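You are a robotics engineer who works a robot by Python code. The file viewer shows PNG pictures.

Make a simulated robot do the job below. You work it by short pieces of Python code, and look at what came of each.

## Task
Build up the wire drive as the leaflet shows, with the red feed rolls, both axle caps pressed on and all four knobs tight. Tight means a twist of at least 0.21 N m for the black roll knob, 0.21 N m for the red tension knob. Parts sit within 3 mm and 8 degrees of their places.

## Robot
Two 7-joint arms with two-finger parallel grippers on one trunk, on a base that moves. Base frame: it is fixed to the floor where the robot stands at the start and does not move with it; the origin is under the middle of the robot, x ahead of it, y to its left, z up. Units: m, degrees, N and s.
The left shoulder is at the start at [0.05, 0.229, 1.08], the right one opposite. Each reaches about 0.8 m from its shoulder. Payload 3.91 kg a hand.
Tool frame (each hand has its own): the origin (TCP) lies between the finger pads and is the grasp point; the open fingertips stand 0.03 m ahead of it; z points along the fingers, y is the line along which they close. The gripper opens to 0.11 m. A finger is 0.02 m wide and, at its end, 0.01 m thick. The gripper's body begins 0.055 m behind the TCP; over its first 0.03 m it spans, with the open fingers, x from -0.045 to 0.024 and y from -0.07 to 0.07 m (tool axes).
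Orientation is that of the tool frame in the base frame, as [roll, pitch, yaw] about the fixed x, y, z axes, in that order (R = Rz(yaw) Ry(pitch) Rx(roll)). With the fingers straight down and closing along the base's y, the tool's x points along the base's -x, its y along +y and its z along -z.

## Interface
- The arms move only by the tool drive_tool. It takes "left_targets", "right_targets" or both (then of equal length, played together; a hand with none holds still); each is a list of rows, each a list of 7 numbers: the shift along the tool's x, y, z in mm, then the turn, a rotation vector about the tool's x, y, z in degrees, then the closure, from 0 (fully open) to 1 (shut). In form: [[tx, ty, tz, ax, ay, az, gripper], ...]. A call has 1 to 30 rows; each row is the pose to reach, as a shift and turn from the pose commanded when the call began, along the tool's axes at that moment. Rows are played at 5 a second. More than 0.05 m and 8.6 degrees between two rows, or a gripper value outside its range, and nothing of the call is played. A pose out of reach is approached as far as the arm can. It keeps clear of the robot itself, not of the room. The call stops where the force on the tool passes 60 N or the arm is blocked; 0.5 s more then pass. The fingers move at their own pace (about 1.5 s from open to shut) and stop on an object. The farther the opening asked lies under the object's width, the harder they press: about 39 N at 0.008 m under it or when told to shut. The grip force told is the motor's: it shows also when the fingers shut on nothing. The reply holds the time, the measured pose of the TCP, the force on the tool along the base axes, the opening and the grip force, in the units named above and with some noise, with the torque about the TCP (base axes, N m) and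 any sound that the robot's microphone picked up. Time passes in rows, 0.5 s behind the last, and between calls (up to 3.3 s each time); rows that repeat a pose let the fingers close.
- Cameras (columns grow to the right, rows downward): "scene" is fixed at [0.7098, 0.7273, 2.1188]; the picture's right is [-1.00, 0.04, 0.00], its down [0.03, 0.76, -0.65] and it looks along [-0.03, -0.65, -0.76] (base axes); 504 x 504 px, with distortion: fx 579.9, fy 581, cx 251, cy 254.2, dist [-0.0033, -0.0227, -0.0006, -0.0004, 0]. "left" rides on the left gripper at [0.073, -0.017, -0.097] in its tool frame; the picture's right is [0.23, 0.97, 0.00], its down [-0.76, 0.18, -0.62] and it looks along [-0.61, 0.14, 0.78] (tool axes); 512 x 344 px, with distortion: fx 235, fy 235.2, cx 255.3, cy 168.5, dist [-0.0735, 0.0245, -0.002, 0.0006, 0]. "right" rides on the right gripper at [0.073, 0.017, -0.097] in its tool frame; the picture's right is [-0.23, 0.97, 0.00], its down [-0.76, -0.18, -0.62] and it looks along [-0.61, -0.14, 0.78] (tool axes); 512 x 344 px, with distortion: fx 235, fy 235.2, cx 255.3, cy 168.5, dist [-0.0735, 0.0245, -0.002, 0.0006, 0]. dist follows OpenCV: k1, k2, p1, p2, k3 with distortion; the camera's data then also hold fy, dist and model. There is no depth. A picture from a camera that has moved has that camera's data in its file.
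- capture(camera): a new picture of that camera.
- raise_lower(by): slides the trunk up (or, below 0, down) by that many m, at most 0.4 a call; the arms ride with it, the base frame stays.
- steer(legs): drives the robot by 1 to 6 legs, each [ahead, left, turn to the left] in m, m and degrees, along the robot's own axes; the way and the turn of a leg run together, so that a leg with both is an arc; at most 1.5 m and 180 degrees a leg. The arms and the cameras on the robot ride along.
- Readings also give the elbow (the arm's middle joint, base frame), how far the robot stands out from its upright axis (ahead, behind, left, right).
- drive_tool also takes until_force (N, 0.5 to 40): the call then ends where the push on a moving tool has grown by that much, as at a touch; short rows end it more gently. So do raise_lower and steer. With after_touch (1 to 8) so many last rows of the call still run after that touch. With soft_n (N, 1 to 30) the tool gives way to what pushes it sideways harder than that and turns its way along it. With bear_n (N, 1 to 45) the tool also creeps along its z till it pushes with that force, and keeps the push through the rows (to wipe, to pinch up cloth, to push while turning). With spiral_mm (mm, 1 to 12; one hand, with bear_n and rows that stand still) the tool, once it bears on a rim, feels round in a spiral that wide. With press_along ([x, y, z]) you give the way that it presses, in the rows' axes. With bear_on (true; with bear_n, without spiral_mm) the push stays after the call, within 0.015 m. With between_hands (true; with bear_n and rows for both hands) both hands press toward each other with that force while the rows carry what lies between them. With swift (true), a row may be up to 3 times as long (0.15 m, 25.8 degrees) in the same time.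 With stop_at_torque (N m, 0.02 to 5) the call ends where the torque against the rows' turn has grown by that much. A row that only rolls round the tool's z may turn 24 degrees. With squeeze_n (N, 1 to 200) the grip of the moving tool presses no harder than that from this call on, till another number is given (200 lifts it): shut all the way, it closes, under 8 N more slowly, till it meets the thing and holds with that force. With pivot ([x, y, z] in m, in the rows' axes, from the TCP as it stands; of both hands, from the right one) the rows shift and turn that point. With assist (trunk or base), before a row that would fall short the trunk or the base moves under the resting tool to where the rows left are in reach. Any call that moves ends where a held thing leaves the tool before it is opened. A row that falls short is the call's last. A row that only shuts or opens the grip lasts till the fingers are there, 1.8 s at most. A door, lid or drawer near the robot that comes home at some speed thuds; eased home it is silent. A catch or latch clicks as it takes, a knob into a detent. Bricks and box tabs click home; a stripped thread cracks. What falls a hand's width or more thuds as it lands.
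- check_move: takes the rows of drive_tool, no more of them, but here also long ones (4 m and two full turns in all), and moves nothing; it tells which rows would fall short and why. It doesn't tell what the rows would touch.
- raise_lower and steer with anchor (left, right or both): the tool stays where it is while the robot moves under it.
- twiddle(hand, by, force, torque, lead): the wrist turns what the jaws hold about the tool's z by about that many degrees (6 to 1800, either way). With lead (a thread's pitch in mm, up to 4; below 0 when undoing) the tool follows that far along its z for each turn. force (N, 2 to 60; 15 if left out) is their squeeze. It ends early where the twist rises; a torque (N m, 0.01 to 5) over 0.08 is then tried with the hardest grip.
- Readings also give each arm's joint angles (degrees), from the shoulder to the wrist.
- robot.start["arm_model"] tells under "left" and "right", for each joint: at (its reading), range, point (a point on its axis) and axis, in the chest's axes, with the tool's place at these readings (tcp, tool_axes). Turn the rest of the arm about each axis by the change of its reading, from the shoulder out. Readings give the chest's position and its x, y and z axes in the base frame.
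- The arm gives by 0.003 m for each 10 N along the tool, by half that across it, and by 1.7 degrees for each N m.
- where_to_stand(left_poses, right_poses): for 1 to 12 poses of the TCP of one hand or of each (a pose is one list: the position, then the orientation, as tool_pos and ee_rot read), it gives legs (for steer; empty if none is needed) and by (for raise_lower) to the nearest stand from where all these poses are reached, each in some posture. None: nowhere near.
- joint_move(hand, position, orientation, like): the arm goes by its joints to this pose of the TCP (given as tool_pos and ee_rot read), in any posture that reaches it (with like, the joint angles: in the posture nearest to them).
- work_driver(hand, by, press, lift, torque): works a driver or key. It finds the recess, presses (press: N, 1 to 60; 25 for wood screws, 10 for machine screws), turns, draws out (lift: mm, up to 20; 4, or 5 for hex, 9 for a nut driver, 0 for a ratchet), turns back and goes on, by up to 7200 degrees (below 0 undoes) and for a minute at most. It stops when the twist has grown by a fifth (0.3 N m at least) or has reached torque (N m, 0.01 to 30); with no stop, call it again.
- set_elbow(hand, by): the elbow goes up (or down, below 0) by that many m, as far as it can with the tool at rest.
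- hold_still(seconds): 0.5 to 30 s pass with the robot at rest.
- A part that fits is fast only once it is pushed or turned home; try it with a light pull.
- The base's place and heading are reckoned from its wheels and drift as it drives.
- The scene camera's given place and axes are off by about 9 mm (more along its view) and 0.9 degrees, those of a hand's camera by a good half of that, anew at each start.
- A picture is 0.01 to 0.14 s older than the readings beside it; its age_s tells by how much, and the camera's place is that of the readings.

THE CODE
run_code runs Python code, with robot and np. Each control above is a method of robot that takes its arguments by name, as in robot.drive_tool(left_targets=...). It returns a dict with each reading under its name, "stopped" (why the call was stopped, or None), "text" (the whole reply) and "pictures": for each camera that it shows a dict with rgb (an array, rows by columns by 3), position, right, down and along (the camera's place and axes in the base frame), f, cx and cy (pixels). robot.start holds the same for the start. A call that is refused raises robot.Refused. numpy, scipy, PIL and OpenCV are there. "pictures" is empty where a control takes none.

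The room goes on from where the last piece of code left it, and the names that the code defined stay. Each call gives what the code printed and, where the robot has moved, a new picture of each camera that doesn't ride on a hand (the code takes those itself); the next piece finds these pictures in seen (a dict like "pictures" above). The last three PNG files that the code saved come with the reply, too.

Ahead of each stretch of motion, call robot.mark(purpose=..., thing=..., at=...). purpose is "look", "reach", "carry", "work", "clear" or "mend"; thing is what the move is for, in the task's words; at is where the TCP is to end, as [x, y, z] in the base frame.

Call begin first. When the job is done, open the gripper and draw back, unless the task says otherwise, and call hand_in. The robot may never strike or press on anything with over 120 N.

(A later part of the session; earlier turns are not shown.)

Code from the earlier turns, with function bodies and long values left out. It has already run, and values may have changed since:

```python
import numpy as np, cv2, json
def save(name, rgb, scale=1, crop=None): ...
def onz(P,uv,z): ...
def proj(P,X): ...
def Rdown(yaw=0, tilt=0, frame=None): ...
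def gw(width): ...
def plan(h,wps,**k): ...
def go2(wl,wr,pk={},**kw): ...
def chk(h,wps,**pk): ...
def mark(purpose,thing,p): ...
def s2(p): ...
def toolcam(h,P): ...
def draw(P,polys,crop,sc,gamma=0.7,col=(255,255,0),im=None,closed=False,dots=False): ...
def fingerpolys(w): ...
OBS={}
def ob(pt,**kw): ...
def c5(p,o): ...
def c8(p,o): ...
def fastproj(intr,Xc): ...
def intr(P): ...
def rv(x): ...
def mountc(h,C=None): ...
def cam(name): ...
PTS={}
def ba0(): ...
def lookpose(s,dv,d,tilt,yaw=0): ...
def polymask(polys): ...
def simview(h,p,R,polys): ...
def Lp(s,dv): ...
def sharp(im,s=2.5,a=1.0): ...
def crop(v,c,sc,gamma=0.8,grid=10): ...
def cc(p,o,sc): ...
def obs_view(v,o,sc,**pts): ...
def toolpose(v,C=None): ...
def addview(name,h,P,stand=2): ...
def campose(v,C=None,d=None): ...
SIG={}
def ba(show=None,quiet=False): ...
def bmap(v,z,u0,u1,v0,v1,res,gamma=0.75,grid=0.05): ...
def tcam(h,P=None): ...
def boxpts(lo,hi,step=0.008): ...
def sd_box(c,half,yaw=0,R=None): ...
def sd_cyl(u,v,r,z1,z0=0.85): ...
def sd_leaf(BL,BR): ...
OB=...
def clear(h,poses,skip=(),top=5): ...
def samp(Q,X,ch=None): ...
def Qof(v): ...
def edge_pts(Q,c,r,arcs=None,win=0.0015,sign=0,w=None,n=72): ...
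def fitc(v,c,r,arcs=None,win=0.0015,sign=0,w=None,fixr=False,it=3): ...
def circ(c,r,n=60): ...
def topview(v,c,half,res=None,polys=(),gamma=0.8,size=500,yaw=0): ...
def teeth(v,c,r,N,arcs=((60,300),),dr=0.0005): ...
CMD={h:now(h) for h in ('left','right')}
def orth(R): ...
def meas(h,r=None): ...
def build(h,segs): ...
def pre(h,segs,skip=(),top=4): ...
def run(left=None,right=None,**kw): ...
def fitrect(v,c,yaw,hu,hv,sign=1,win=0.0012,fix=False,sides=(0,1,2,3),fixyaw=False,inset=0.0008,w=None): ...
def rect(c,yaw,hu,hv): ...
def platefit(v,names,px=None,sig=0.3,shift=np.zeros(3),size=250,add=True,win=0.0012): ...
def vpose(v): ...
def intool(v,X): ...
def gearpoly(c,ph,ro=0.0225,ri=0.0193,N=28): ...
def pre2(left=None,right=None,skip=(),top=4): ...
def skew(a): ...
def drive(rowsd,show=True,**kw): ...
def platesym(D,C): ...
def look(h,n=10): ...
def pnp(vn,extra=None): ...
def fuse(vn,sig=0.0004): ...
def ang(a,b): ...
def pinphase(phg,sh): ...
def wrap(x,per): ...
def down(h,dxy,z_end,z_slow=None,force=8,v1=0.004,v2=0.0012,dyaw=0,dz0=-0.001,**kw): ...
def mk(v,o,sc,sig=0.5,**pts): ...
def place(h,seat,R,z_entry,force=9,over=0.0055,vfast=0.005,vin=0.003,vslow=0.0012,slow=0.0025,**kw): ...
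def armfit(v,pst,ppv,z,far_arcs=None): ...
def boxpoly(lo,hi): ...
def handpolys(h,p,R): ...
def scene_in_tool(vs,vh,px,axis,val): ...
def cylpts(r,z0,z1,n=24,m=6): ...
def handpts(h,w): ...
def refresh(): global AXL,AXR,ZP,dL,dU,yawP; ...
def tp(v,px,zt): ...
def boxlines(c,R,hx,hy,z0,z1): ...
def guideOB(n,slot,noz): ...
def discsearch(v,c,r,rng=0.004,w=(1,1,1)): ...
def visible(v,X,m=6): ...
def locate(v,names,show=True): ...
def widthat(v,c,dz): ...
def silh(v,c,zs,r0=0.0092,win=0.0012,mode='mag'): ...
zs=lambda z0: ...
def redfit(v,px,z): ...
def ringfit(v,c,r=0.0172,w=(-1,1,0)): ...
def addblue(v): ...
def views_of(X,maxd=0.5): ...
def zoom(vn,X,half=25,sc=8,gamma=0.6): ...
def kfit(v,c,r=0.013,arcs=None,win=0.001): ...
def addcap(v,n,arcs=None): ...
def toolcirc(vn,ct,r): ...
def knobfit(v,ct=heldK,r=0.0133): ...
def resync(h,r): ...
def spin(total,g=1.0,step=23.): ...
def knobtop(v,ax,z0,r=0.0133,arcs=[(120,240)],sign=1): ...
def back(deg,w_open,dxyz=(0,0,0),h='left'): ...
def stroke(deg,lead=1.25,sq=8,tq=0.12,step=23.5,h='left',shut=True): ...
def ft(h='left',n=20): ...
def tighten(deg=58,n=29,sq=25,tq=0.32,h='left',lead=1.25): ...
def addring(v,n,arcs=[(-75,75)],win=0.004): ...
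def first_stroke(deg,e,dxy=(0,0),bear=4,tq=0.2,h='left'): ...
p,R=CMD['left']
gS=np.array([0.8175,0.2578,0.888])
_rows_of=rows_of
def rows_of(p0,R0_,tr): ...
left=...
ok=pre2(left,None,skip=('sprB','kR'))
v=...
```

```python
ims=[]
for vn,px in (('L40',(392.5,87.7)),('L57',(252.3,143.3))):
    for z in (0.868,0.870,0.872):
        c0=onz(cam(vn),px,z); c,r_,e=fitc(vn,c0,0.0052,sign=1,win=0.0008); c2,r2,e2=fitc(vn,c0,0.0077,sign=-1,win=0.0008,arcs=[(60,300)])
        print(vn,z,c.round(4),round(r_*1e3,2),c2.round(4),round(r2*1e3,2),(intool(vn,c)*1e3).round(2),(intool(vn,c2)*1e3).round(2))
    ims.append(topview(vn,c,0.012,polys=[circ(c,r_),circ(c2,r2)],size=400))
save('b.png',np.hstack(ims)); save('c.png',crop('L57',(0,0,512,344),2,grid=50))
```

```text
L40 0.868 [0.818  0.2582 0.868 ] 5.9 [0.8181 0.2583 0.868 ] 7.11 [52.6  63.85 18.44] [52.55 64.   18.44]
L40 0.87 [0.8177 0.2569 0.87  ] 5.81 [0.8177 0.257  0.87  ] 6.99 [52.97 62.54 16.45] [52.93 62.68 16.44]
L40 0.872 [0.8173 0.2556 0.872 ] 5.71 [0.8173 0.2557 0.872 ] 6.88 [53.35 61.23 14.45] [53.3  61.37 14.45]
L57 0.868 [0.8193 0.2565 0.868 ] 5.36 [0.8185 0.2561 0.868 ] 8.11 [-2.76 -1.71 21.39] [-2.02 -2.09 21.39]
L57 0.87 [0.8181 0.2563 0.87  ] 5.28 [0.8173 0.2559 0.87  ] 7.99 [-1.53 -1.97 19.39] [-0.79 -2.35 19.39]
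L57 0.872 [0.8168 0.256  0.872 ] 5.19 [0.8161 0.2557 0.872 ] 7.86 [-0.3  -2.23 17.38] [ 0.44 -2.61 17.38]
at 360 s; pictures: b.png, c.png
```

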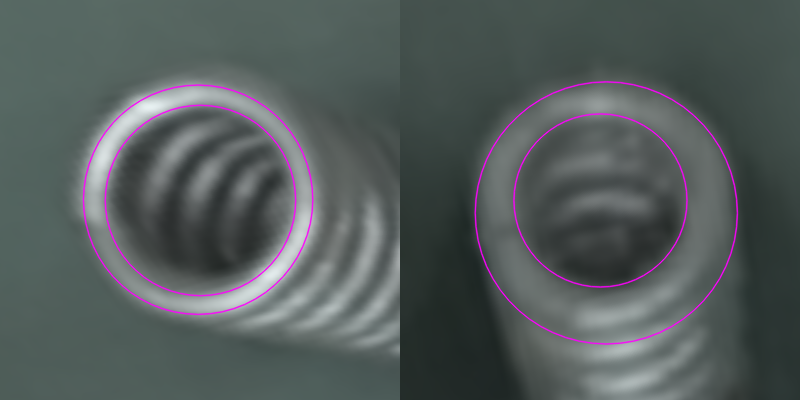

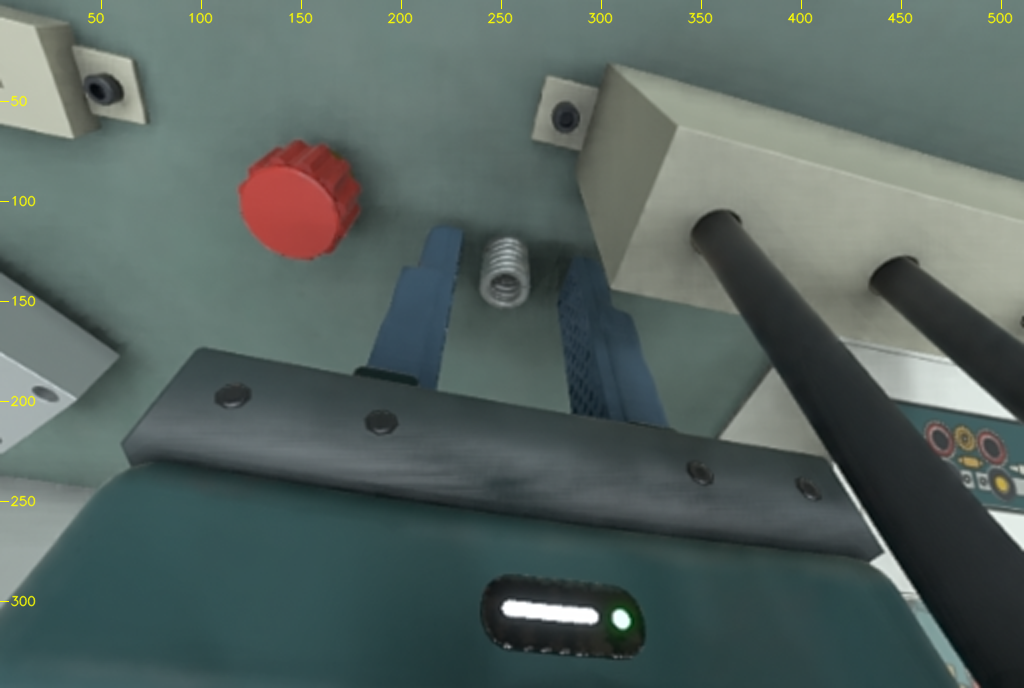

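```python
p,R=CMD['left']; RS=Rdown(-2,0)
g=p+R@np.array([-0.0007,-0.0022,0.0005])
hov=np.r_[PTS['stR'][:2]+[0.0,0.002],1.004]
left=[dict(wps=[(g,RS,gw(0.022))],n=2,ease=False),('grip',1.0),
      dict(wps=[(g+[0.001,-0.002,0.04],None,None),(np.array([0.815,0.19,1.0]),None,None),(np.array([0.72,-0.08,1.045]),None,None),(np.r_[hov[:2]+[0,0.035],1.035],None,None),(hov,None,None)],vmax=0.045)]
ok=pre2(left,None,skip=('sprB',))
if ok:
    mark('carry','spring',hov)
    r=run(left,squeeze_n=15)
    v=look('left'); save('a.png',crop(v,(0,0,512,260),2,grid=50))
```

```text
20 rows; every row is in reach
   left 20 bolt0 14.7b, stR 18.5f, block 19.4f, rkA 21.7f
t 365.5 rows 20 stopped: None
   left [ 0.6725 -0.3195  1.0044] ypr -2.13 -0.02 0.01 err [-0.1 -0.4 -0.2] [ 0.    0.01 -0.17] F [-0.2 -0.   0.4] T [-0.   -0.03  0.02] w 0.0146 ff 15.4 q [ 84  -5 -85  73  83 -94  86]
view L58
at 365 s; pictures: scene, a.png
```

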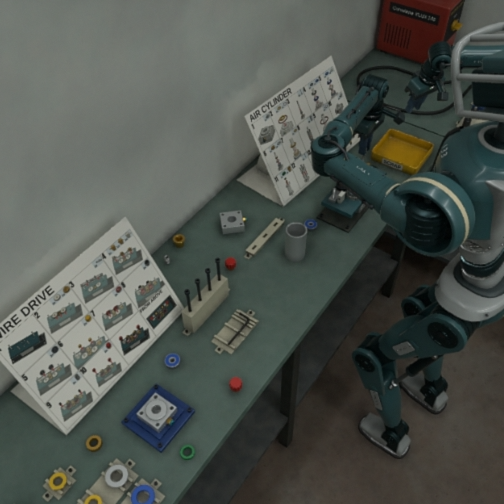

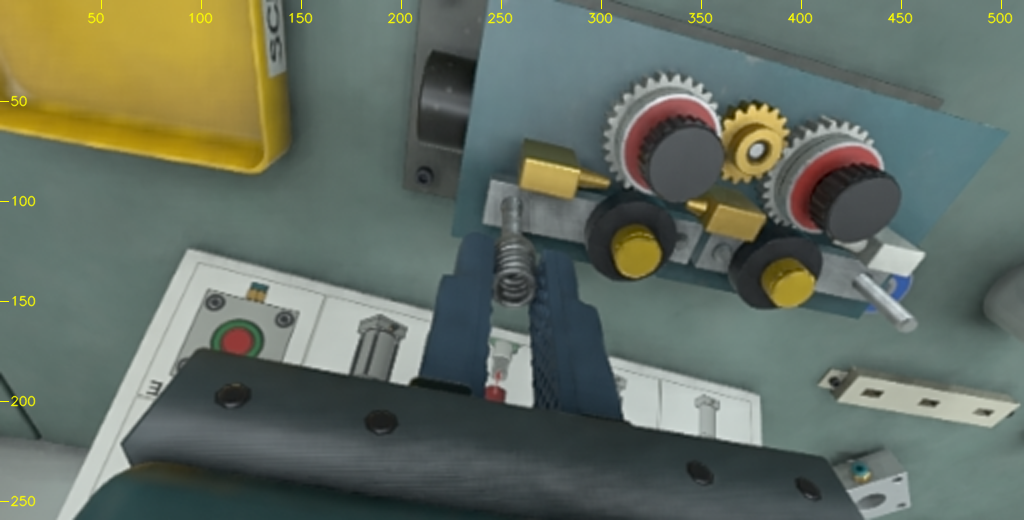

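```python
OB.pop('sprB',None)
def capob(v,n):
    c,r_=addcap(v,n); ob('cap'+n,**{v:proj(cam(v),c)}); SIG[('cap'+n,v)]=0.5; return topview(v,c,0.013,polys=[circ(c,r_)],size=200)
PTS['capR']=np.r_[PTS['axR'][:2]+[0.0003,0.0001],0.9436]; PTS['capL']=np.r_[PTS['axL'][:2]+[0.0003,0.0001],0.9436]
im=locate(v,['pin','stL']); i1=capob(v,'R'); i2=capob(v,'L'); pnp(v); save('b.png',np.hstack([im,i1,i2]))
hs=np.array([0.0,0.0,0.0185])
a=PTS['stR']
save('a.png',draw(cam(v),[toolcirc(v,hs,0.0075),toolcirc(v,hs+[0,0,0.0215],0.0075),circ(np.r_[a[:2],0.9194],0.004),circ(np.r_[a[:2],0.935],0.004)],(228,85,290,160),12,gamma=0.6))
print(vpose(v)[0],a)
```

```text
pin [0.3 0.8] r 2.56 e 0.05;   stL [-0.3  0.3] r 3.06 e 0.05;
pnp L58 [-0.3 -1.   0.3] [ 0.05  0.03 -0.08] res 0.7 pose [ 0.6715 -0.3206  1.0042] cmd [ 0.6718 -0.3195  1.0039]
  cap R [0.1 0.5] 9.05 0.09
  cap L [-0.8 -0.2] 9.0 0.14
pnp L58 [-0.4 -1.3  0.5] [ 0.08  0.04 -0.1 ] res 1.4 pose [ 0.6715 -0.3209  1.0044] cmd [ 0.6718 -0.3195  1.0039]
[ 0.67146692 -0.32091397  1.00437355] [ 0.67193556 -0.32135335  0.95546795]
at 365 s; pictures: b.png, a.png
```

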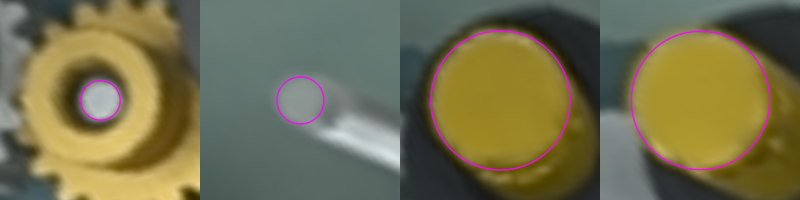

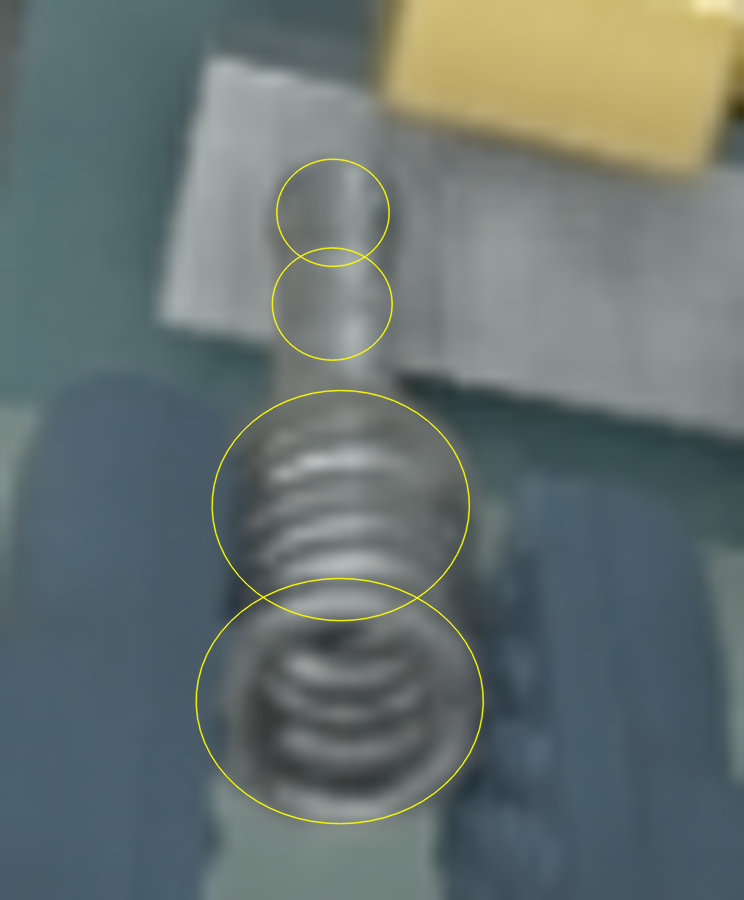

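```python
fuse(v,0.0003)
RS=Rdown(-1,0)
seat=np.r_[PTS['stR'][:2]+[-0.0002,-0.0001],0.9194]-RS@np.array([0.0002,0.0003,0.040])
print(clear('left',[(seat,RS,gw(0.022))]))
mark('carry','spring',seat)
r=run([dict(wps=[(np.r_[seat[:2],0.999],RS,None)],vmax=0.003,ease=False),dict(wps=[(np.r_[seat[:2],0.992],None,None)],vmax=0.0025,ease=False),dict(wps=[(seat+[0,0,0.003],None,None)],vmax=0.005,ease=False),dict(wps=[(seat-[0,0,0.002],None,None)],vmax=0.0013,ease=False)],until_force=4)
v=look('left'); save('a.png',crop(v,(170,60,400,230),4))
```

```text
gO 4.4f, stR 6.7f, gOn1 7.5f, armR 9.9f, prR 12.0f
t 368.9 rows 15 stopped: stopped in row 15 (left hand): the force on the tool changed by as much as was asked; the commanded pose now lies on the row's line, as far along as the tool got
   left [ 0.6736 -0.3204  0.9606] ypr -1.12 -0.01 -0.05 err [ 1.7  2.  -0. ] [ 0.03 -0.04 -0.11] F [-0.3  0.2  0.7] T [ 0.01 -0.    0.01] w 0.0146 ff 14.6 q [ 82  -6 -90  72  82 -88  86]
view L59
at 369 s; pictures: scene, a.png
```

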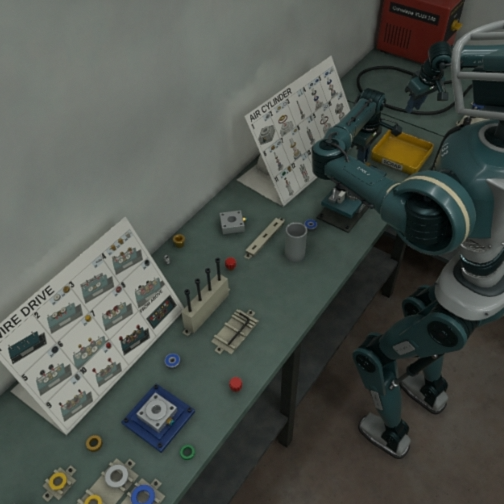

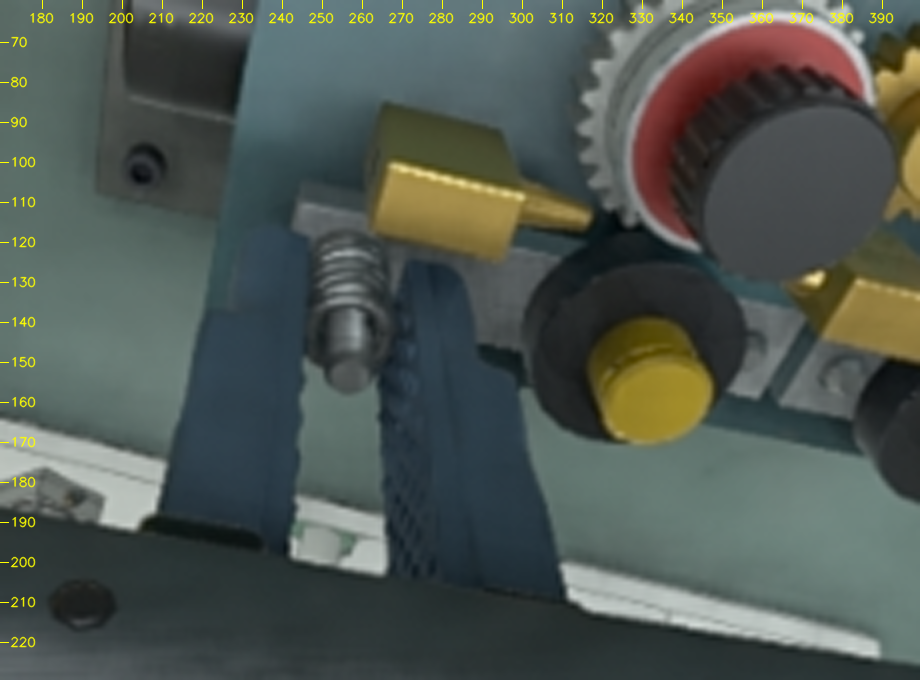

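```python
OB['spR']=sd_cyl(PTS['stR'][0],PTS['stR'][1],0.0075,0.941)
sA=np.array([0.9635,0.278])
p,R=CMD['left']
for yaw in (0,8,16):
    for tilt in (14,17,20,24):
        Rt=Rdown(yaw,tilt); t=np.r_[sA,0.868]-Rt@np.array([0,0,0.02])
        rows=rows_of(p,R,[(np.array([0.75,0.0,1.04]),Rt,0.7),(t+[-0.02,-0.02,0.08],Rt,0.7),(t,Rt,0.7)])
        print(yaw,tilt,t.round(4),clear('left',[(t,Rt,gw(0.04))]),'|',robot.check_move(left_targets=rows)['text'].split('\n')[0][:110])
print([ (vn,np.round(OBS['sprA'][vn],1)) for vn in OBS['sprA']])
save('a.png',np.hstack([zoom(vn,PTS['sprA'],20,8) for vn in ('L16','L4','L2')]))
```

```text
0 14 [0.9587 0.278  0.8874] sprA 13.1f, wall 14.6b, nut 21.9f, leafW 45.6b, bolt0 46.3c | every row is in reach
0 17 [0.9577 0.278  0.8871] sprA 13.1f, wall 19.8b, nut 22.1f, bolt0 39.8c, leafW 45.4b | every row is in reach
0 20 [0.9567 0.278  0.8868] sprA 13.1f, nut 22.3f, wall 23.7f, bolt0 33.7c, block 43.6c | every row is in reach
0 24 [0.9554 0.278  0.8863] sprA 13.1f, nut 22.6f, wall 23.3f, bolt0 26.2c, block 34.7c | every row is in reach
8 14 [0.9587 0.2773 0.8874] wall 11.3b, sprA 12.8f, nut 22.3f, leafW 52.3b, bolt0 52.8c | every row is in reach
8 17 [0.9577 0.2772 0.8871] sprA 12.8f, wall 16.5b, nut 22.3f, bolt0 47.5c, leafW 52.3b | every row is in reach
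8 20 [0.9567 0.277  0.8868] sprA 12.8f, wall 19.6f, nut 22.3f, bolt0 42.7c, block 45.4c | every row is in reach
8 24 [0.9554 0.2769 0.8863] sprA 12.8f, wall 19.2f, nut 22.4f, block 37.0c, bolt0 37.4c | every row is in reach
16 14 [0.9588 0.2767 0.8874] wall 8.6b, sprA 12.5f, nut 21.7f, leafW 56.0b, bolt0 66.4c | every row is in reach
16 17 [0.9579 0.2764 0.8871] sprA 12.5f, wall 13.5b, nut 21.7f, leafW 55.7b, block 61.1c | every row is in reach
16 20 [0.9569 0.2761 0.8868] sprA 12.5f, wall 15.9f, nut 21.7f, block 55.4c, leafW 55.9b | every row is in reach
16 24 [0.9557 0.2758 0.8863] sprA 12.5f, wall 15.5f, nut 21.7f, block 49.1c, rkA 49.1c | every row is in reach
[('L2', array([391.2, 144.8])), ('L1', array([382.2, 158.2])), ('S0', array([166.1, 256.9])), ('L4', array([31.3, 62.3])), ('L16', array([351.6, 194.9]))]
at 369 s; pictures: scene, a.png
```

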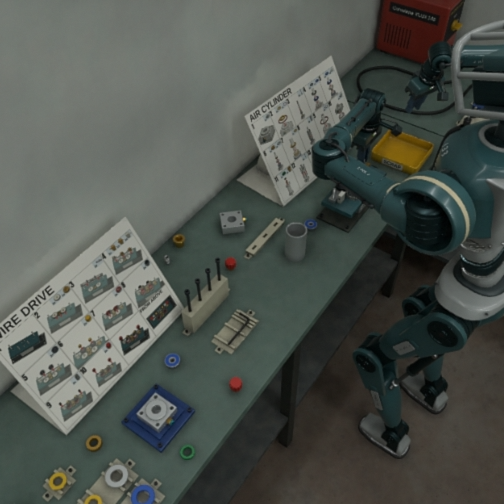

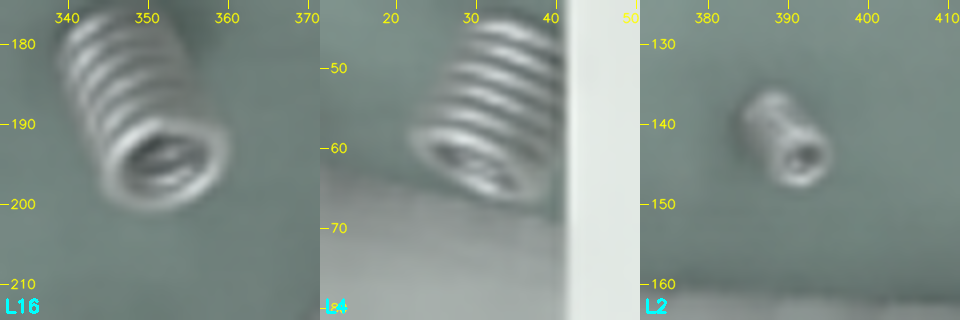

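```python
wl=[onz(cam('L40'),q,0.849) for q in ((2,209),(55,218))]+[onz(cam('L57'),q,0.849) for q in ((2,239),(50,246))]
print(np.round(wl,4))
Rt=Rdown(0,18); gS2=np.r_[sA,0.868]-Rt@np.array([0,0,0.02])
p,R=CMD['left']
left=[('grip',gw(0.022)),dict(wps=[(p+[0,0,0.045],R,None),(p+[0.015,0.05,0.08],None,gw(0.026)),(np.array([0.84,0.10,1.03]),Rdown(0,14),gw(0.038)),(gS2+[-0.022,-0.015,0.075],Rt,None),(gS2+[-0.004,0,0.035],None,None),(gS2,None,None)],vmax=0.04)]
ok=pre2(left,None,skip=('sprA','spR'))
if ok and min(w[0] for w in wl)>0.99:
    mark('reach','spring',gS2)
    r=run(left)
    v=look('left'); save('a.png',crop(v,(170,60,360,230),5,gamma=0.7))
```

```text
[[ 1.0152 -0.026   0.849 ]
 [ 1.0155  0.0231  0.849 ]
 [ 1.0162  0.0036  0.849 ]
 [ 1.0176  0.055   0.849 ]]
23 rows; every row is in reach
   left 23 gO 4.6f, stR 7.0f, gOn1 7.9f, armR 11.1f
t 374.2 rows 23 stopped: None
   left [0.9598 0.2797 0.8871] ypr 0.19 17.95 -0.07 err [2.1 0.6 0.8] [-0.03  0.03  0.18] F [ 0.3 -0.1  0.1] T [ 0.01 -0.    0.01] w 0.0387 ff 0.1 q [ 72  43 -80  30  87 -59  -5]
view L60
at 374 s; pictures: scene, a.png
```

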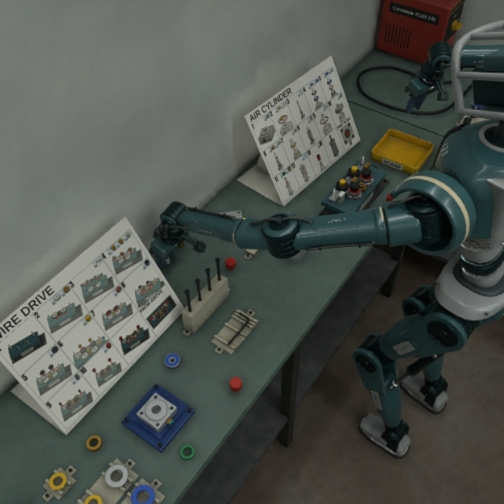

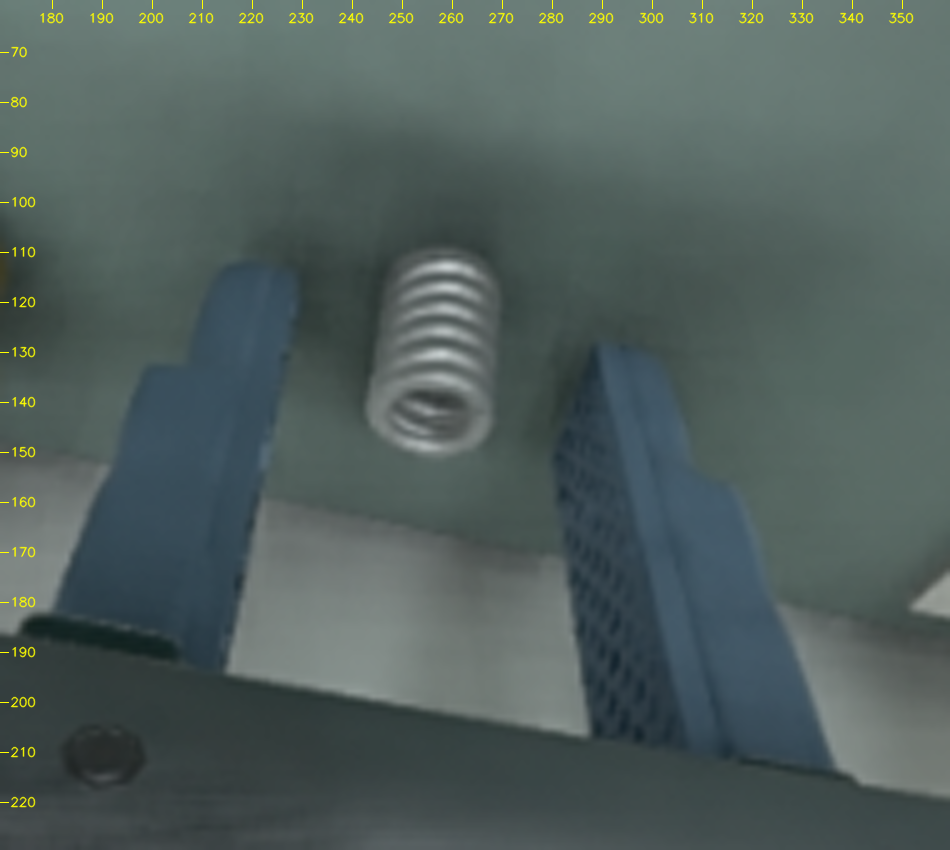

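```python
print(vpose(v)[0],CMD['left'][0])
for z in (0.868,0.8705,0.873):
    c0=onz(cam(v),(255.7,142.3),z); c2,r2,e2=fitc(v,c0,0.0077,sign=-1,win=0.0008,arcs=[(70,290)])
    print(z,c0.round(4),c2.round(4),round(r2*1e3,2),(intool(v,c0)*1e3).round(2),(intool(v,c2)*1e3).round(2))
c=onz(cam(v),(255.7,142.3),0.8705)
save('a.png',np.hstack([draw(cam(v),[circ(c,0.0078),circ(c-[0,0,0.0205],0.0078)],(230,100,285,160),9),draw(cam('L57'),[circ(np.array([0.8172,0.2559,0.8705]),0.0078),circ(np.array([0.8172,0.2559,0.85]),0.0078)],(225,100,280,160),9)]))
```

```text
[0.95872507 0.27826344 0.88767977] [0.95803336 0.27793461 0.88755241]
0.868 [0.966  0.2784 0.868 ] [0.9656 0.2781 0.868 ] 8.09 [-0.83  0.13 20.96] [-0.42 -0.2  20.83]
0.8705 [0.9631 0.2779 0.8705] [0.9627 0.2776 0.8705] 7.89 [ 1.13 -0.35 17.7 ] [ 1.53 -0.66 17.57]
0.873 [0.9602 0.2774 0.873 ] [0.9598 0.2771 0.873 ] 7.68 [ 3.09 -0.83 14.43] [ 3.48 -1.12 14.31]
at 374 s; pictures: a.png
```

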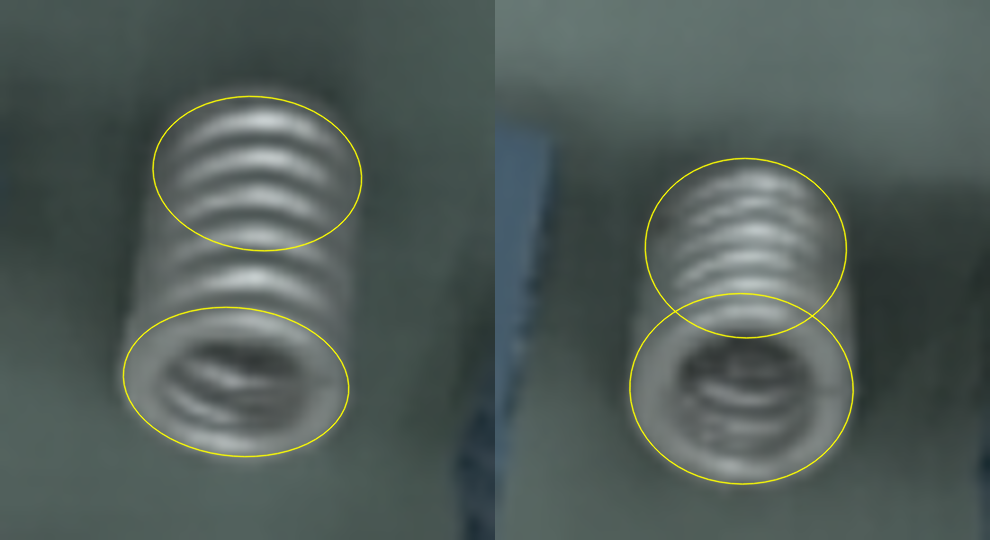

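```python
p,R=CMD['left']
g=p+R@np.array([0,-0.0005,0.0])
hs2=np.array([0.0012,0.0001,0.0177])
hov=np.r_[PTS['stL'][:2]+[-0.0003,0.0012],0.9555+0.008+0.021]-Rt@hs2
left=[dict(wps=[(g,Rt,gw(0.022))],n=2,ease=False),('grip',1.0),
      dict(wps=[(g+[-0.004,-0.002,0.04],None,None),(np.array([0.91,0.21,0.99]),None,None),(np.array([0.73,-0.03,1.04]),None,None),(hov+[0.008,0.025,0.028],None,None),(hov,None,None)],vmax=0.045)]
ok=pre2(left,None,skip=('sprA',))
if ok:
    mark('carry','spring',hov)
    r=run(left,squeeze_n=15)
    v=look('left'); save('a.png',crop(v,(0,0,512,260),2,grid=50))
```

```text
18 rows; every row is in reach
   left 18 stL 14.6f, wall 20.8b, nut 26.7f, gW 35.0f
t 379.1 rows 18 stopped: None
   left [ 0.6708 -0.1443  1.    ] ypr 0.29 18.01 0.02 err [ 0.2 -0.1 -1.1] [ 0.01 -0.01  0.25] F [-0.2  0.7 -0.6] T [ 0.03 -0.02 -0.01] w 0.0148 ff 14.1 q [ 84  27 -90 119  67 -94 101]
view L61
at 379 s; pictures: scene, a.png
```

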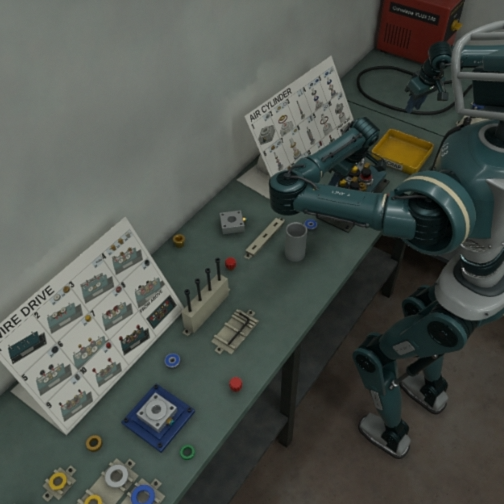

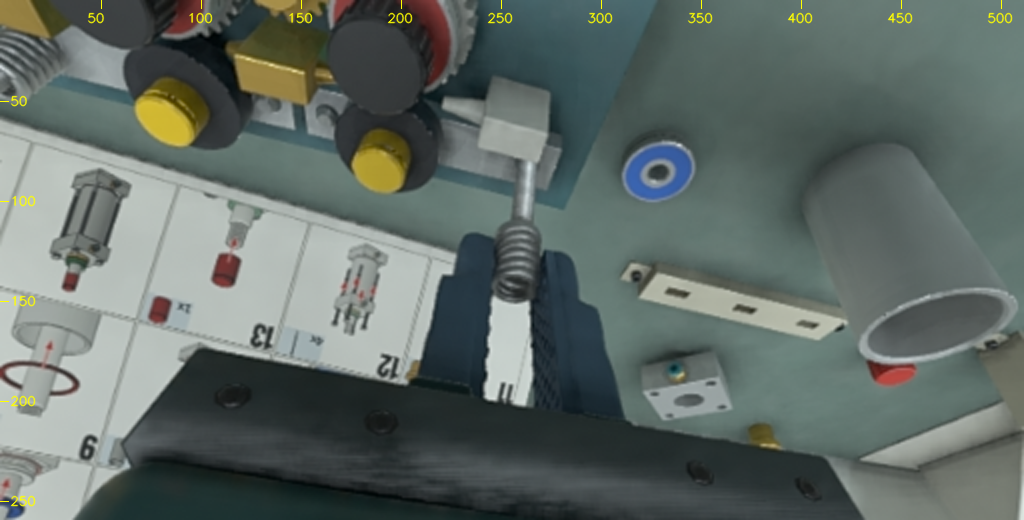

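```python
OB.pop('sprA',None)
i1=capob(v,'R'); i2=capob(v,'L'); addblue(v); pnp(v)
ck,rk,e=fitc(v,np.r_[PTS['shL'][:2],0.951],0.0133,arcs=[(110,250)],win=0.002,fixr=True); print('knob',((ck-PTS['shL'])*1e3).round(2),e)
save('b.png',np.hstack([i1,i2,topview(v,ck,0.018,polys=[circ(ck,rk)],size=200,gamma=0.5)]))
pv,Rv=vpose(v); top=pv+Rv@hs2; a=PTS['stL']; print(pv,(top-a)*1e3)
save('a.png',draw(cam(v),[circ(top,0.0078),circ(top-[0,0,0.0205],0.0078),circ(np.r_[a[:2],0.930],0.004),circ(np.r_[a[:2],0.942],0.004)],(228,70,290,160),11,gamma=0.6))
```

```text
cap R [2.  0.9] 9.15 0.19
  cap L [1.4 1.1] 9.09 0.05
  blue [2.1 2.4] 17.35 0.06
pnp L61 [-1.  -1.2 -0.9] [-0.16  0.1  -0.07] res 1.1 pose [ 0.6684 -0.1458  1.    ] cmd [ 0.6693 -0.1445  1.0013]
knob [0.35 0.76 8.16] 0.13916683622636594
[ 0.66839549 -0.14578385  1.00003497] [-1.22199846 -0.14623137 27.35464598]
at 379 s; pictures: b.png, a.png
```

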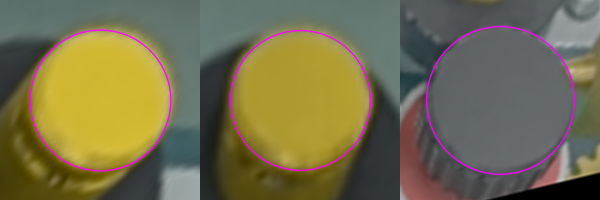

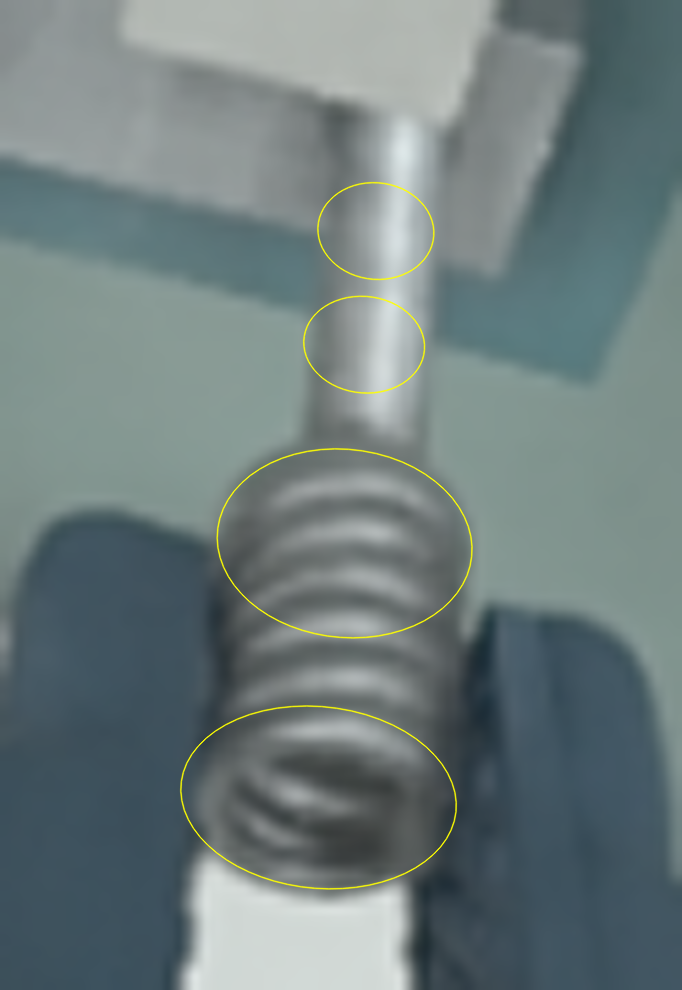

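```python
fuse(v,0.0003)
seat=np.r_[PTS['stL'][:2]+[-0.0003,0.0001],0.9194+0.0207]-Rt@hs2
print(CMD['left'][0],seat,clear('left',[(seat,Rt,gw(0.022))]))
mark('carry','spring',seat)
r=run([dict(wps=[(np.r_[seat[:2],0.9965],Rt,None)],vmax=0.0025,ease=False),dict(wps=[(np.r_[seat[:2],0.989],None,None)],vmax=0.0025,ease=False),dict(wps=[(seat+[0,0,0.003],None,None)],vmax=0.005,ease=False),dict(wps=[(seat-[0,0,0.002],None,None)],vmax=0.0013,ease=False)],until_force=4)
v=look('left'); save('a.png',crop(v,(130,40,360,210),4))
```

```text
[ 0.66860611 -0.14549069  1.00075909] [ 0.66928914 -0.14557884  0.95730452] gW 5.7f, armL 6.2f, stL 7.1f, gWn-1 11.1f, prL 11.7f
t 382.9 rows 16 stopped: stopped in row 16 (left hand): the force on the tool changed by as much as was asked; the commanded pose now lies on the row's line, as far along as the tool got
   left [ 0.671  -0.1437  0.9589] ypr 0.21 17.96 0.02 err [1.  1.6 0. ] [ 0.01 -0.03  0.11] F [0.2 0.5 0.7] T [0.01 0.01 0.01] w 0.0148 ff 13.6 q [ 80  27 -93 117  61 -91 101]
view L62
at 383 s; pictures: scene, a.png
```

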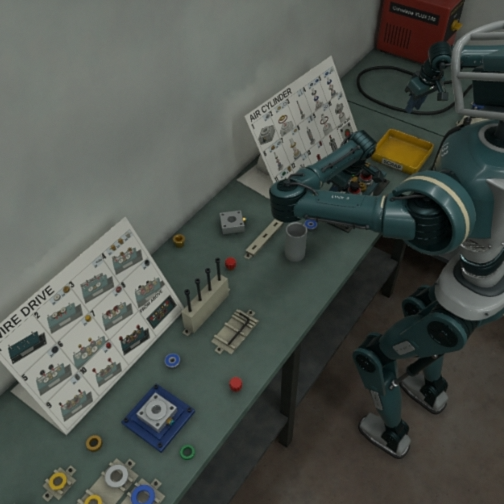

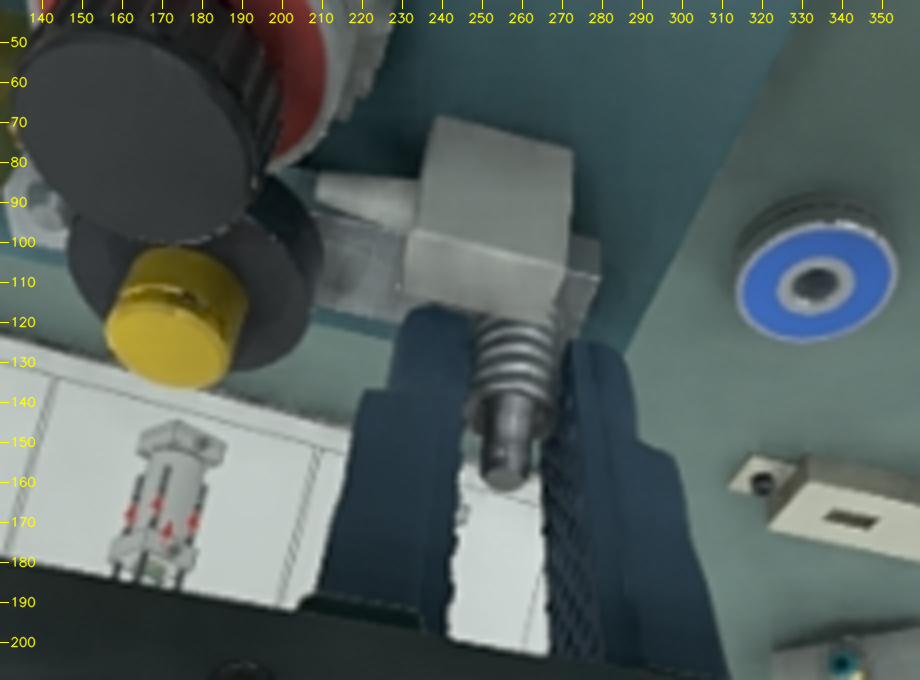

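```python
OB['spL']=sd_cyl(PTS['stL'][0],PTS['stL'][1],0.0075,0.941)
ims=[]
for vn,px,arcs in (('L40',(291,25),None),('L57',(148,104.5),None)):
    for z in (0.877,0.879,0.881):
        c0=onz(cam(vn),px,z); c,r_,e=fitc(vn,c0,0.0148,win=0.0015,arcs=[(20,340)] if vn=='L57' else None,w=(-1,0.5,0.5)) if vn=='L57' else fitc(vn,c0,0.0148,win=0.0015,w=(-1,0.5,0.5))
        print(vn,z,c.round(4),round(r_*1e3,2),round(e,2))
        if z==0.879: ims.append(topview(vn,c,0.022,polys=[circ(c,r_)],size=400))
save('a.png',np.hstack(ims))
save('b.png',np.hstack([zoom('L41',PTS['rkA'],20,10),zoom('L48',PTS['rkA'],20,10)]))
```

```text
L40 0.877 [0.8022 0.1929 0.877 ] 14.46 0.22
L40 0.879 [0.8021 0.1927 0.879 ] 14.17 0.22
L40 0.881 [0.8019 0.1924 0.881 ] 13.95 0.24
L57 0.877 [0.8017 0.1939 0.877 ] 14.66 0.2
L57 0.879 [0.8006 0.1947 0.879 ] 14.42 0.19
L57 0.881 [0.7996 0.1955 0.881 ] 14.17 0.19
at 383 s; pictures: a.png, b.png
```

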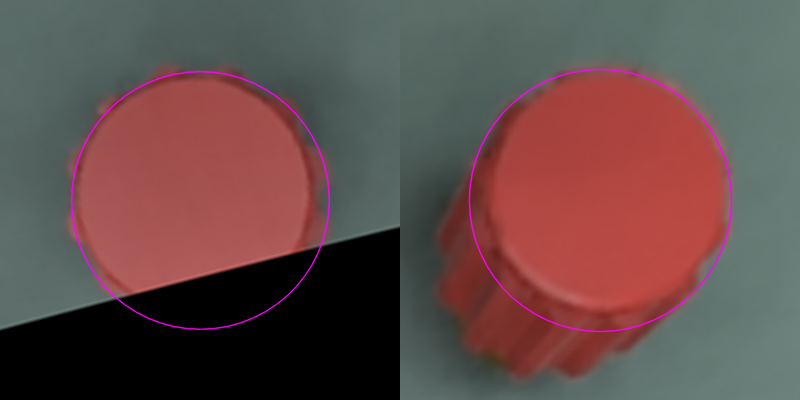

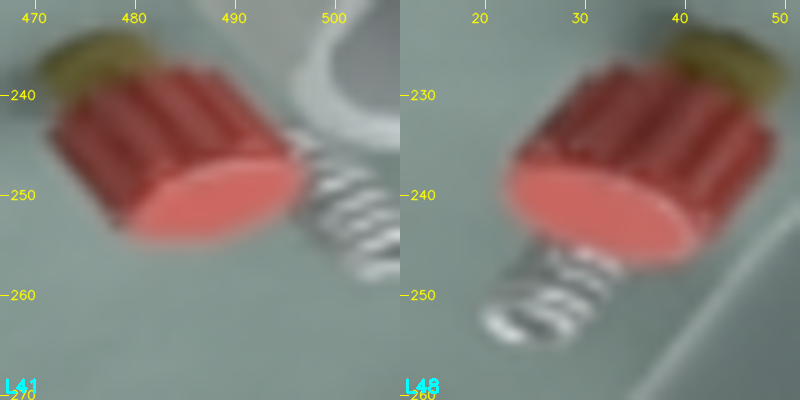

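```python
p,R=CMD['left']; RR=Rdown(35,0)
gR=np.array([0.8028,0.1942,0.893])
left=[('grip',gw(0.022)),dict(wps=[(p+[-0.002,0,0.045],R,None),(p+[0.015,0.045,0.075],Rdown(5,14),gw(0.03)),(np.array([0.76,0.09,1.02]),Rdown(28,3),gw(0.046)),(gR+[-0.004,-0.012,0.07],RR,None),(gR+[0,0,0.03],None,None),(gR,None,None)],vmax=0.04)]
ok=pre2(left,None,skip=('rkA','spL'))
if ok:
    mark('reach','red tension knob',gR)
    r=run(left)
    v=look('left'); save('a.png',crop(v,(190,80,330,200),7,gamma=0.7))
```

```text
15 rows; every row is in reach
   left 15 gW 6.5f, stL 6.9f, armL 8.2f, gWn-1 11.9f
t 386.5 rows 15 stopped: None
   left [0.805  0.1972 0.8926] ypr 34.98 -0.04 -0.14 err [ 2.5  2.4 -0.3] [-0.15 -0.08 -0.06] F [-0.4 -0.5 -0.7] T [ 0.01 -0.01 -0.01] w 0.0459 ff 0.1 q [ 68  64 -83  82  82 -76  64]
view L63
at 386 s; pictures: scene, a.png
```

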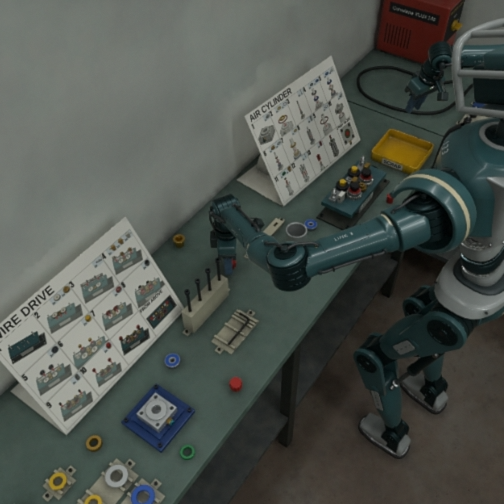

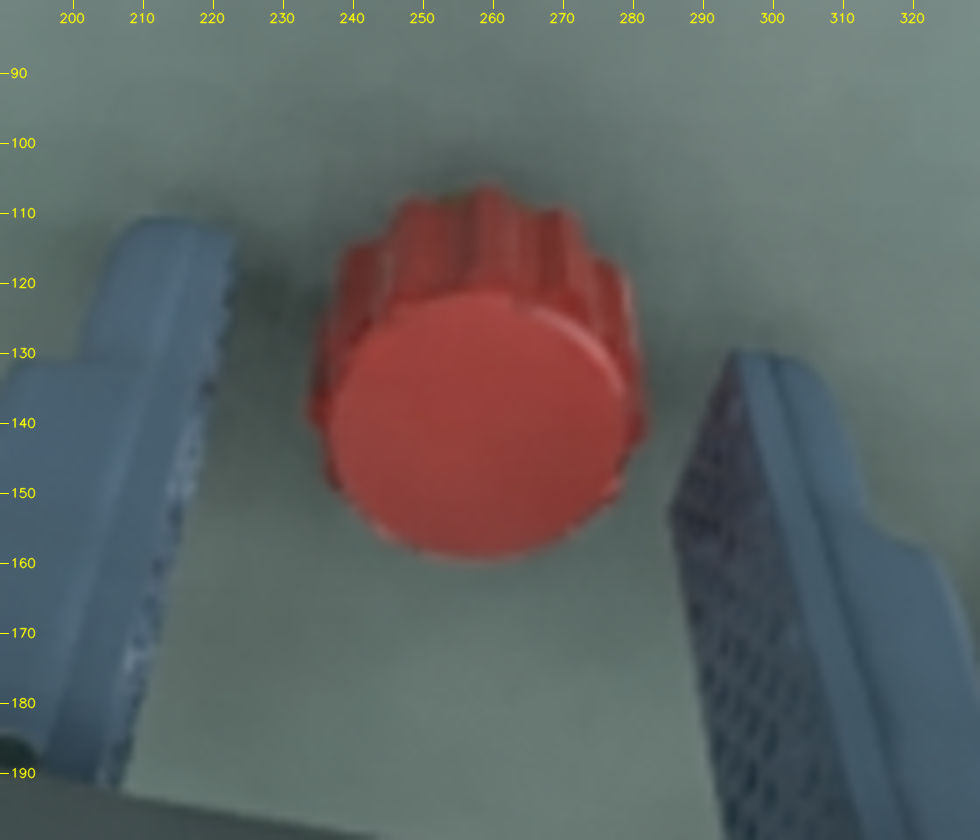

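```python
pv,Rv=vpose(v); print(pv)
for z in (0.875,0.877,0.879):
    out=[]
    for vn,px in (('L63',(258,140.5)),('L57',(148,104.5))):
        c0=onz(cam(vn),px,z); c,r_,e=fitc(vn,c0,0.0138,win=0.0012,w=(-1,0,0),arcs=[(-50,50)],fixr=True)
        c2,r2,e2=fitc(vn,c0,0.0138,win=0.0012,w=(-1,0.5,0.5),arcs=[(130,230)],fixr=True)
        out.append((vn,((c+c2)/2).round(4),round(np.linalg.norm(c-c2)*1e3*np.sign((c2-c)@(c-cam(vn)['position'])),2),(intool(vn,(c+c2)/2)*1e3).round(2)))
    print(z,out)
c0=onz(cam(v),(258,140.5),0.877)
ax=[np.array([c0-Rv[:,1]*0.02,c0+Rv[:,1]*0.02]),np.array([c0-Rv[:,0]*0.02,c0+Rv[:,0]*0.02])]
save('b.png',np.hstack([topview(v,c0,0.024,polys=[circ(c0,0.0138)]+ax,size=500),draw(cam(v),[circ(c0,0.0138),circ(c0-[0,0,0.019],0.0148)],(228,100,290,162),8)[:500,:496].repeat(1,0) if False else cv2.resize(draw(cam(v),[circ(c0,0.0138),circ(c0-[0,0,0.019],0.0148)],(228,100,290,162),8),(500,500))]))
```

```text
[0.80432823 0.19552426 0.89279087]
0.875 [('L63', array([0.8024, 0.1949, 0.875 ]), np.float64(-0.22), array([ 1.89,  0.65, 17.79])), ('L57', array([0.8031, 0.1933, 0.875 ]), np.float64(2.49), array([ 11.45, -65.34,  14.32]))]
0.877 [('L63', array([0.8016, 0.194 , 0.877 ]), np.float64(-0.7), array([ 3.07,  0.33, 15.79])), ('L57', array([0.8019, 0.1941, 0.877 ]), np.float64(1.98), array([ 12.57, -64.6 ,  12.32]))]
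0.879 [('L63', array([0.8008, 0.1931, 0.879 ]), np.float64(-1.19), array([4.250e+00, 1.000e-02, 1.379e+01])), ('L57', array([0.801, 0.195, 0.879]), np.float64(1.44), array([ 13.59, -63.79,  10.32]))]
at 386 s; pictures: b.png
```

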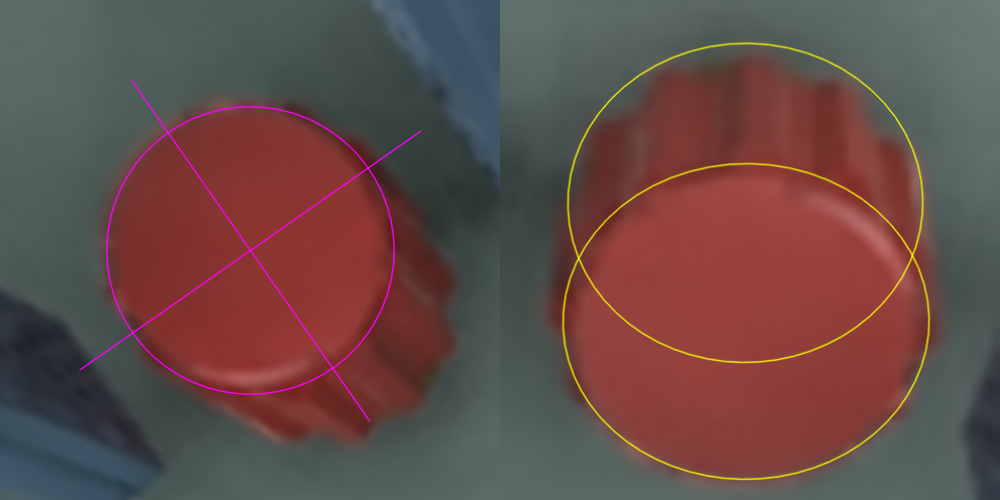

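```python
p,R=CMD['left']; RR2=Rdown(70,0)
g=p+R@np.array([0.0026,0.0002,0.0])
hov=np.r_[PTS['stR'][:2]+[0.0,0.002],1.0075]
left=[dict(wps=[(g,RR,gw(0.036))],n=2,ease=False),('grip',1.0),
      dict(wps=[(g+[0,-0.002,0.04],None,None),(np.array([0.79,0.14,1.01]),Rdown(40,0),None),(np.array([0.71,-0.1,1.05]),Rdown(62,0),None),(np.r_[hov[:2]+[0,0.035],1.04],RR2,None),(hov,None,None)],vmax=0.045)]
ok=pre2(left,None,skip=('rkA',))
if ok:
    mark('carry','red tension knob',hov)
    r=run(left,squeeze_n=25)
    v=look('left'); save('a.png',crop(v,(0,0,512,260),2,grid=50))
```

```text
19 rows; every row is in reach
   left 19 stR 22.0f, bolt0 33.7b, spR 36.5f, block 36.5b
t 391.3 rows 19 stopped: None
   left [ 0.6729 -0.316   1.0074] ypr 69.78 0.13 -0.09 err [0.3 3.  0. ] [ 0.11 -0.04 -0.21] F [-1.1  0.  -0.9] T [-0.01  0.01  0.02] w 0.0286 ff 21.7 q [ 83  -5 -84  74  81 -94 158]
view L64
at 391 s; pictures: scene, a.png
```

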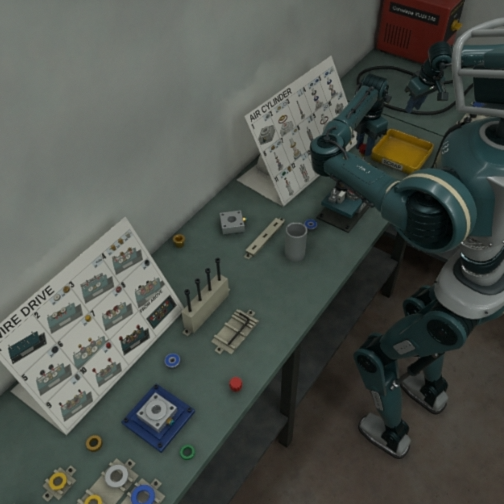

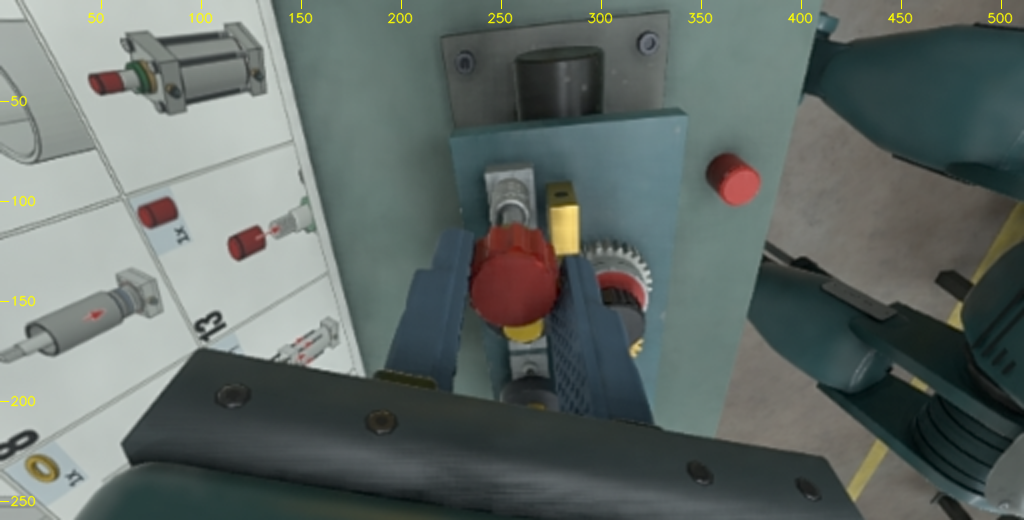

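```python
OB.pop('rkA',None)
Q=cam(v)
for n,X in PTS.items():
    if (X-Q['position'])@Q['along']>0.05:
        q=np.ravel(proj(Q,X))
        if 0<q[0]<512 and 0<q[1]<200 and np.linalg.norm(X-Q['position'])<0.4: print(n,X.round(4),q.round(1),len(OBS.get(n,{})))
save('a.png',crop(v,(205,0,395,200),5))
```

```text
redcyl [ 0.553  -0.296   0.8733] [370.4  92.3] 21
shR [ 0.6326 -0.2691  0.9427] [305.5 157.6] 18
pin [ 0.6269 -0.2329  0.9259] [307.4 175.7] 33
pvL [ 0.6731 -0.2226  0.9233] [264.4 184.9] 18
pvR [ 0.6729 -0.2444  0.9235] [262.9 169.4] 20
stR [ 0.6719 -0.3214  0.9555] [255.6 114.4] 15
slotC [ 0.6528 -0.2332  0.9094] [281.5 167.9] 7
slotR [ 0.6519 -0.3112  0.9096] [278.9 100.6] 3
plateFR [ 0.6017 -0.3658  0.8567] [324.5  19.5] 3
plateBR [ 0.6903 -0.3666  0.8567] [232.1  29.5] 5
pcBR [ 0.6965 -0.345   0.9094] [223.7  67.8] 7
pcFR [ 0.5968 -0.344   0.9093] [343.9  56.1] 7
lfA1 [ 0.8058 -0.1817  0.8581] [175.8 182.5] 5
axR [ 0.6727 -0.2694  0.9394] [260.9 159. ] 5
capR [ 0.673  -0.2693  0.9436] [260.7 161.8] 2
ringR [ 0.6326 -0.2691  0.9314] [303.5 150.6] 4
at 391 s; pictures: a.png
```

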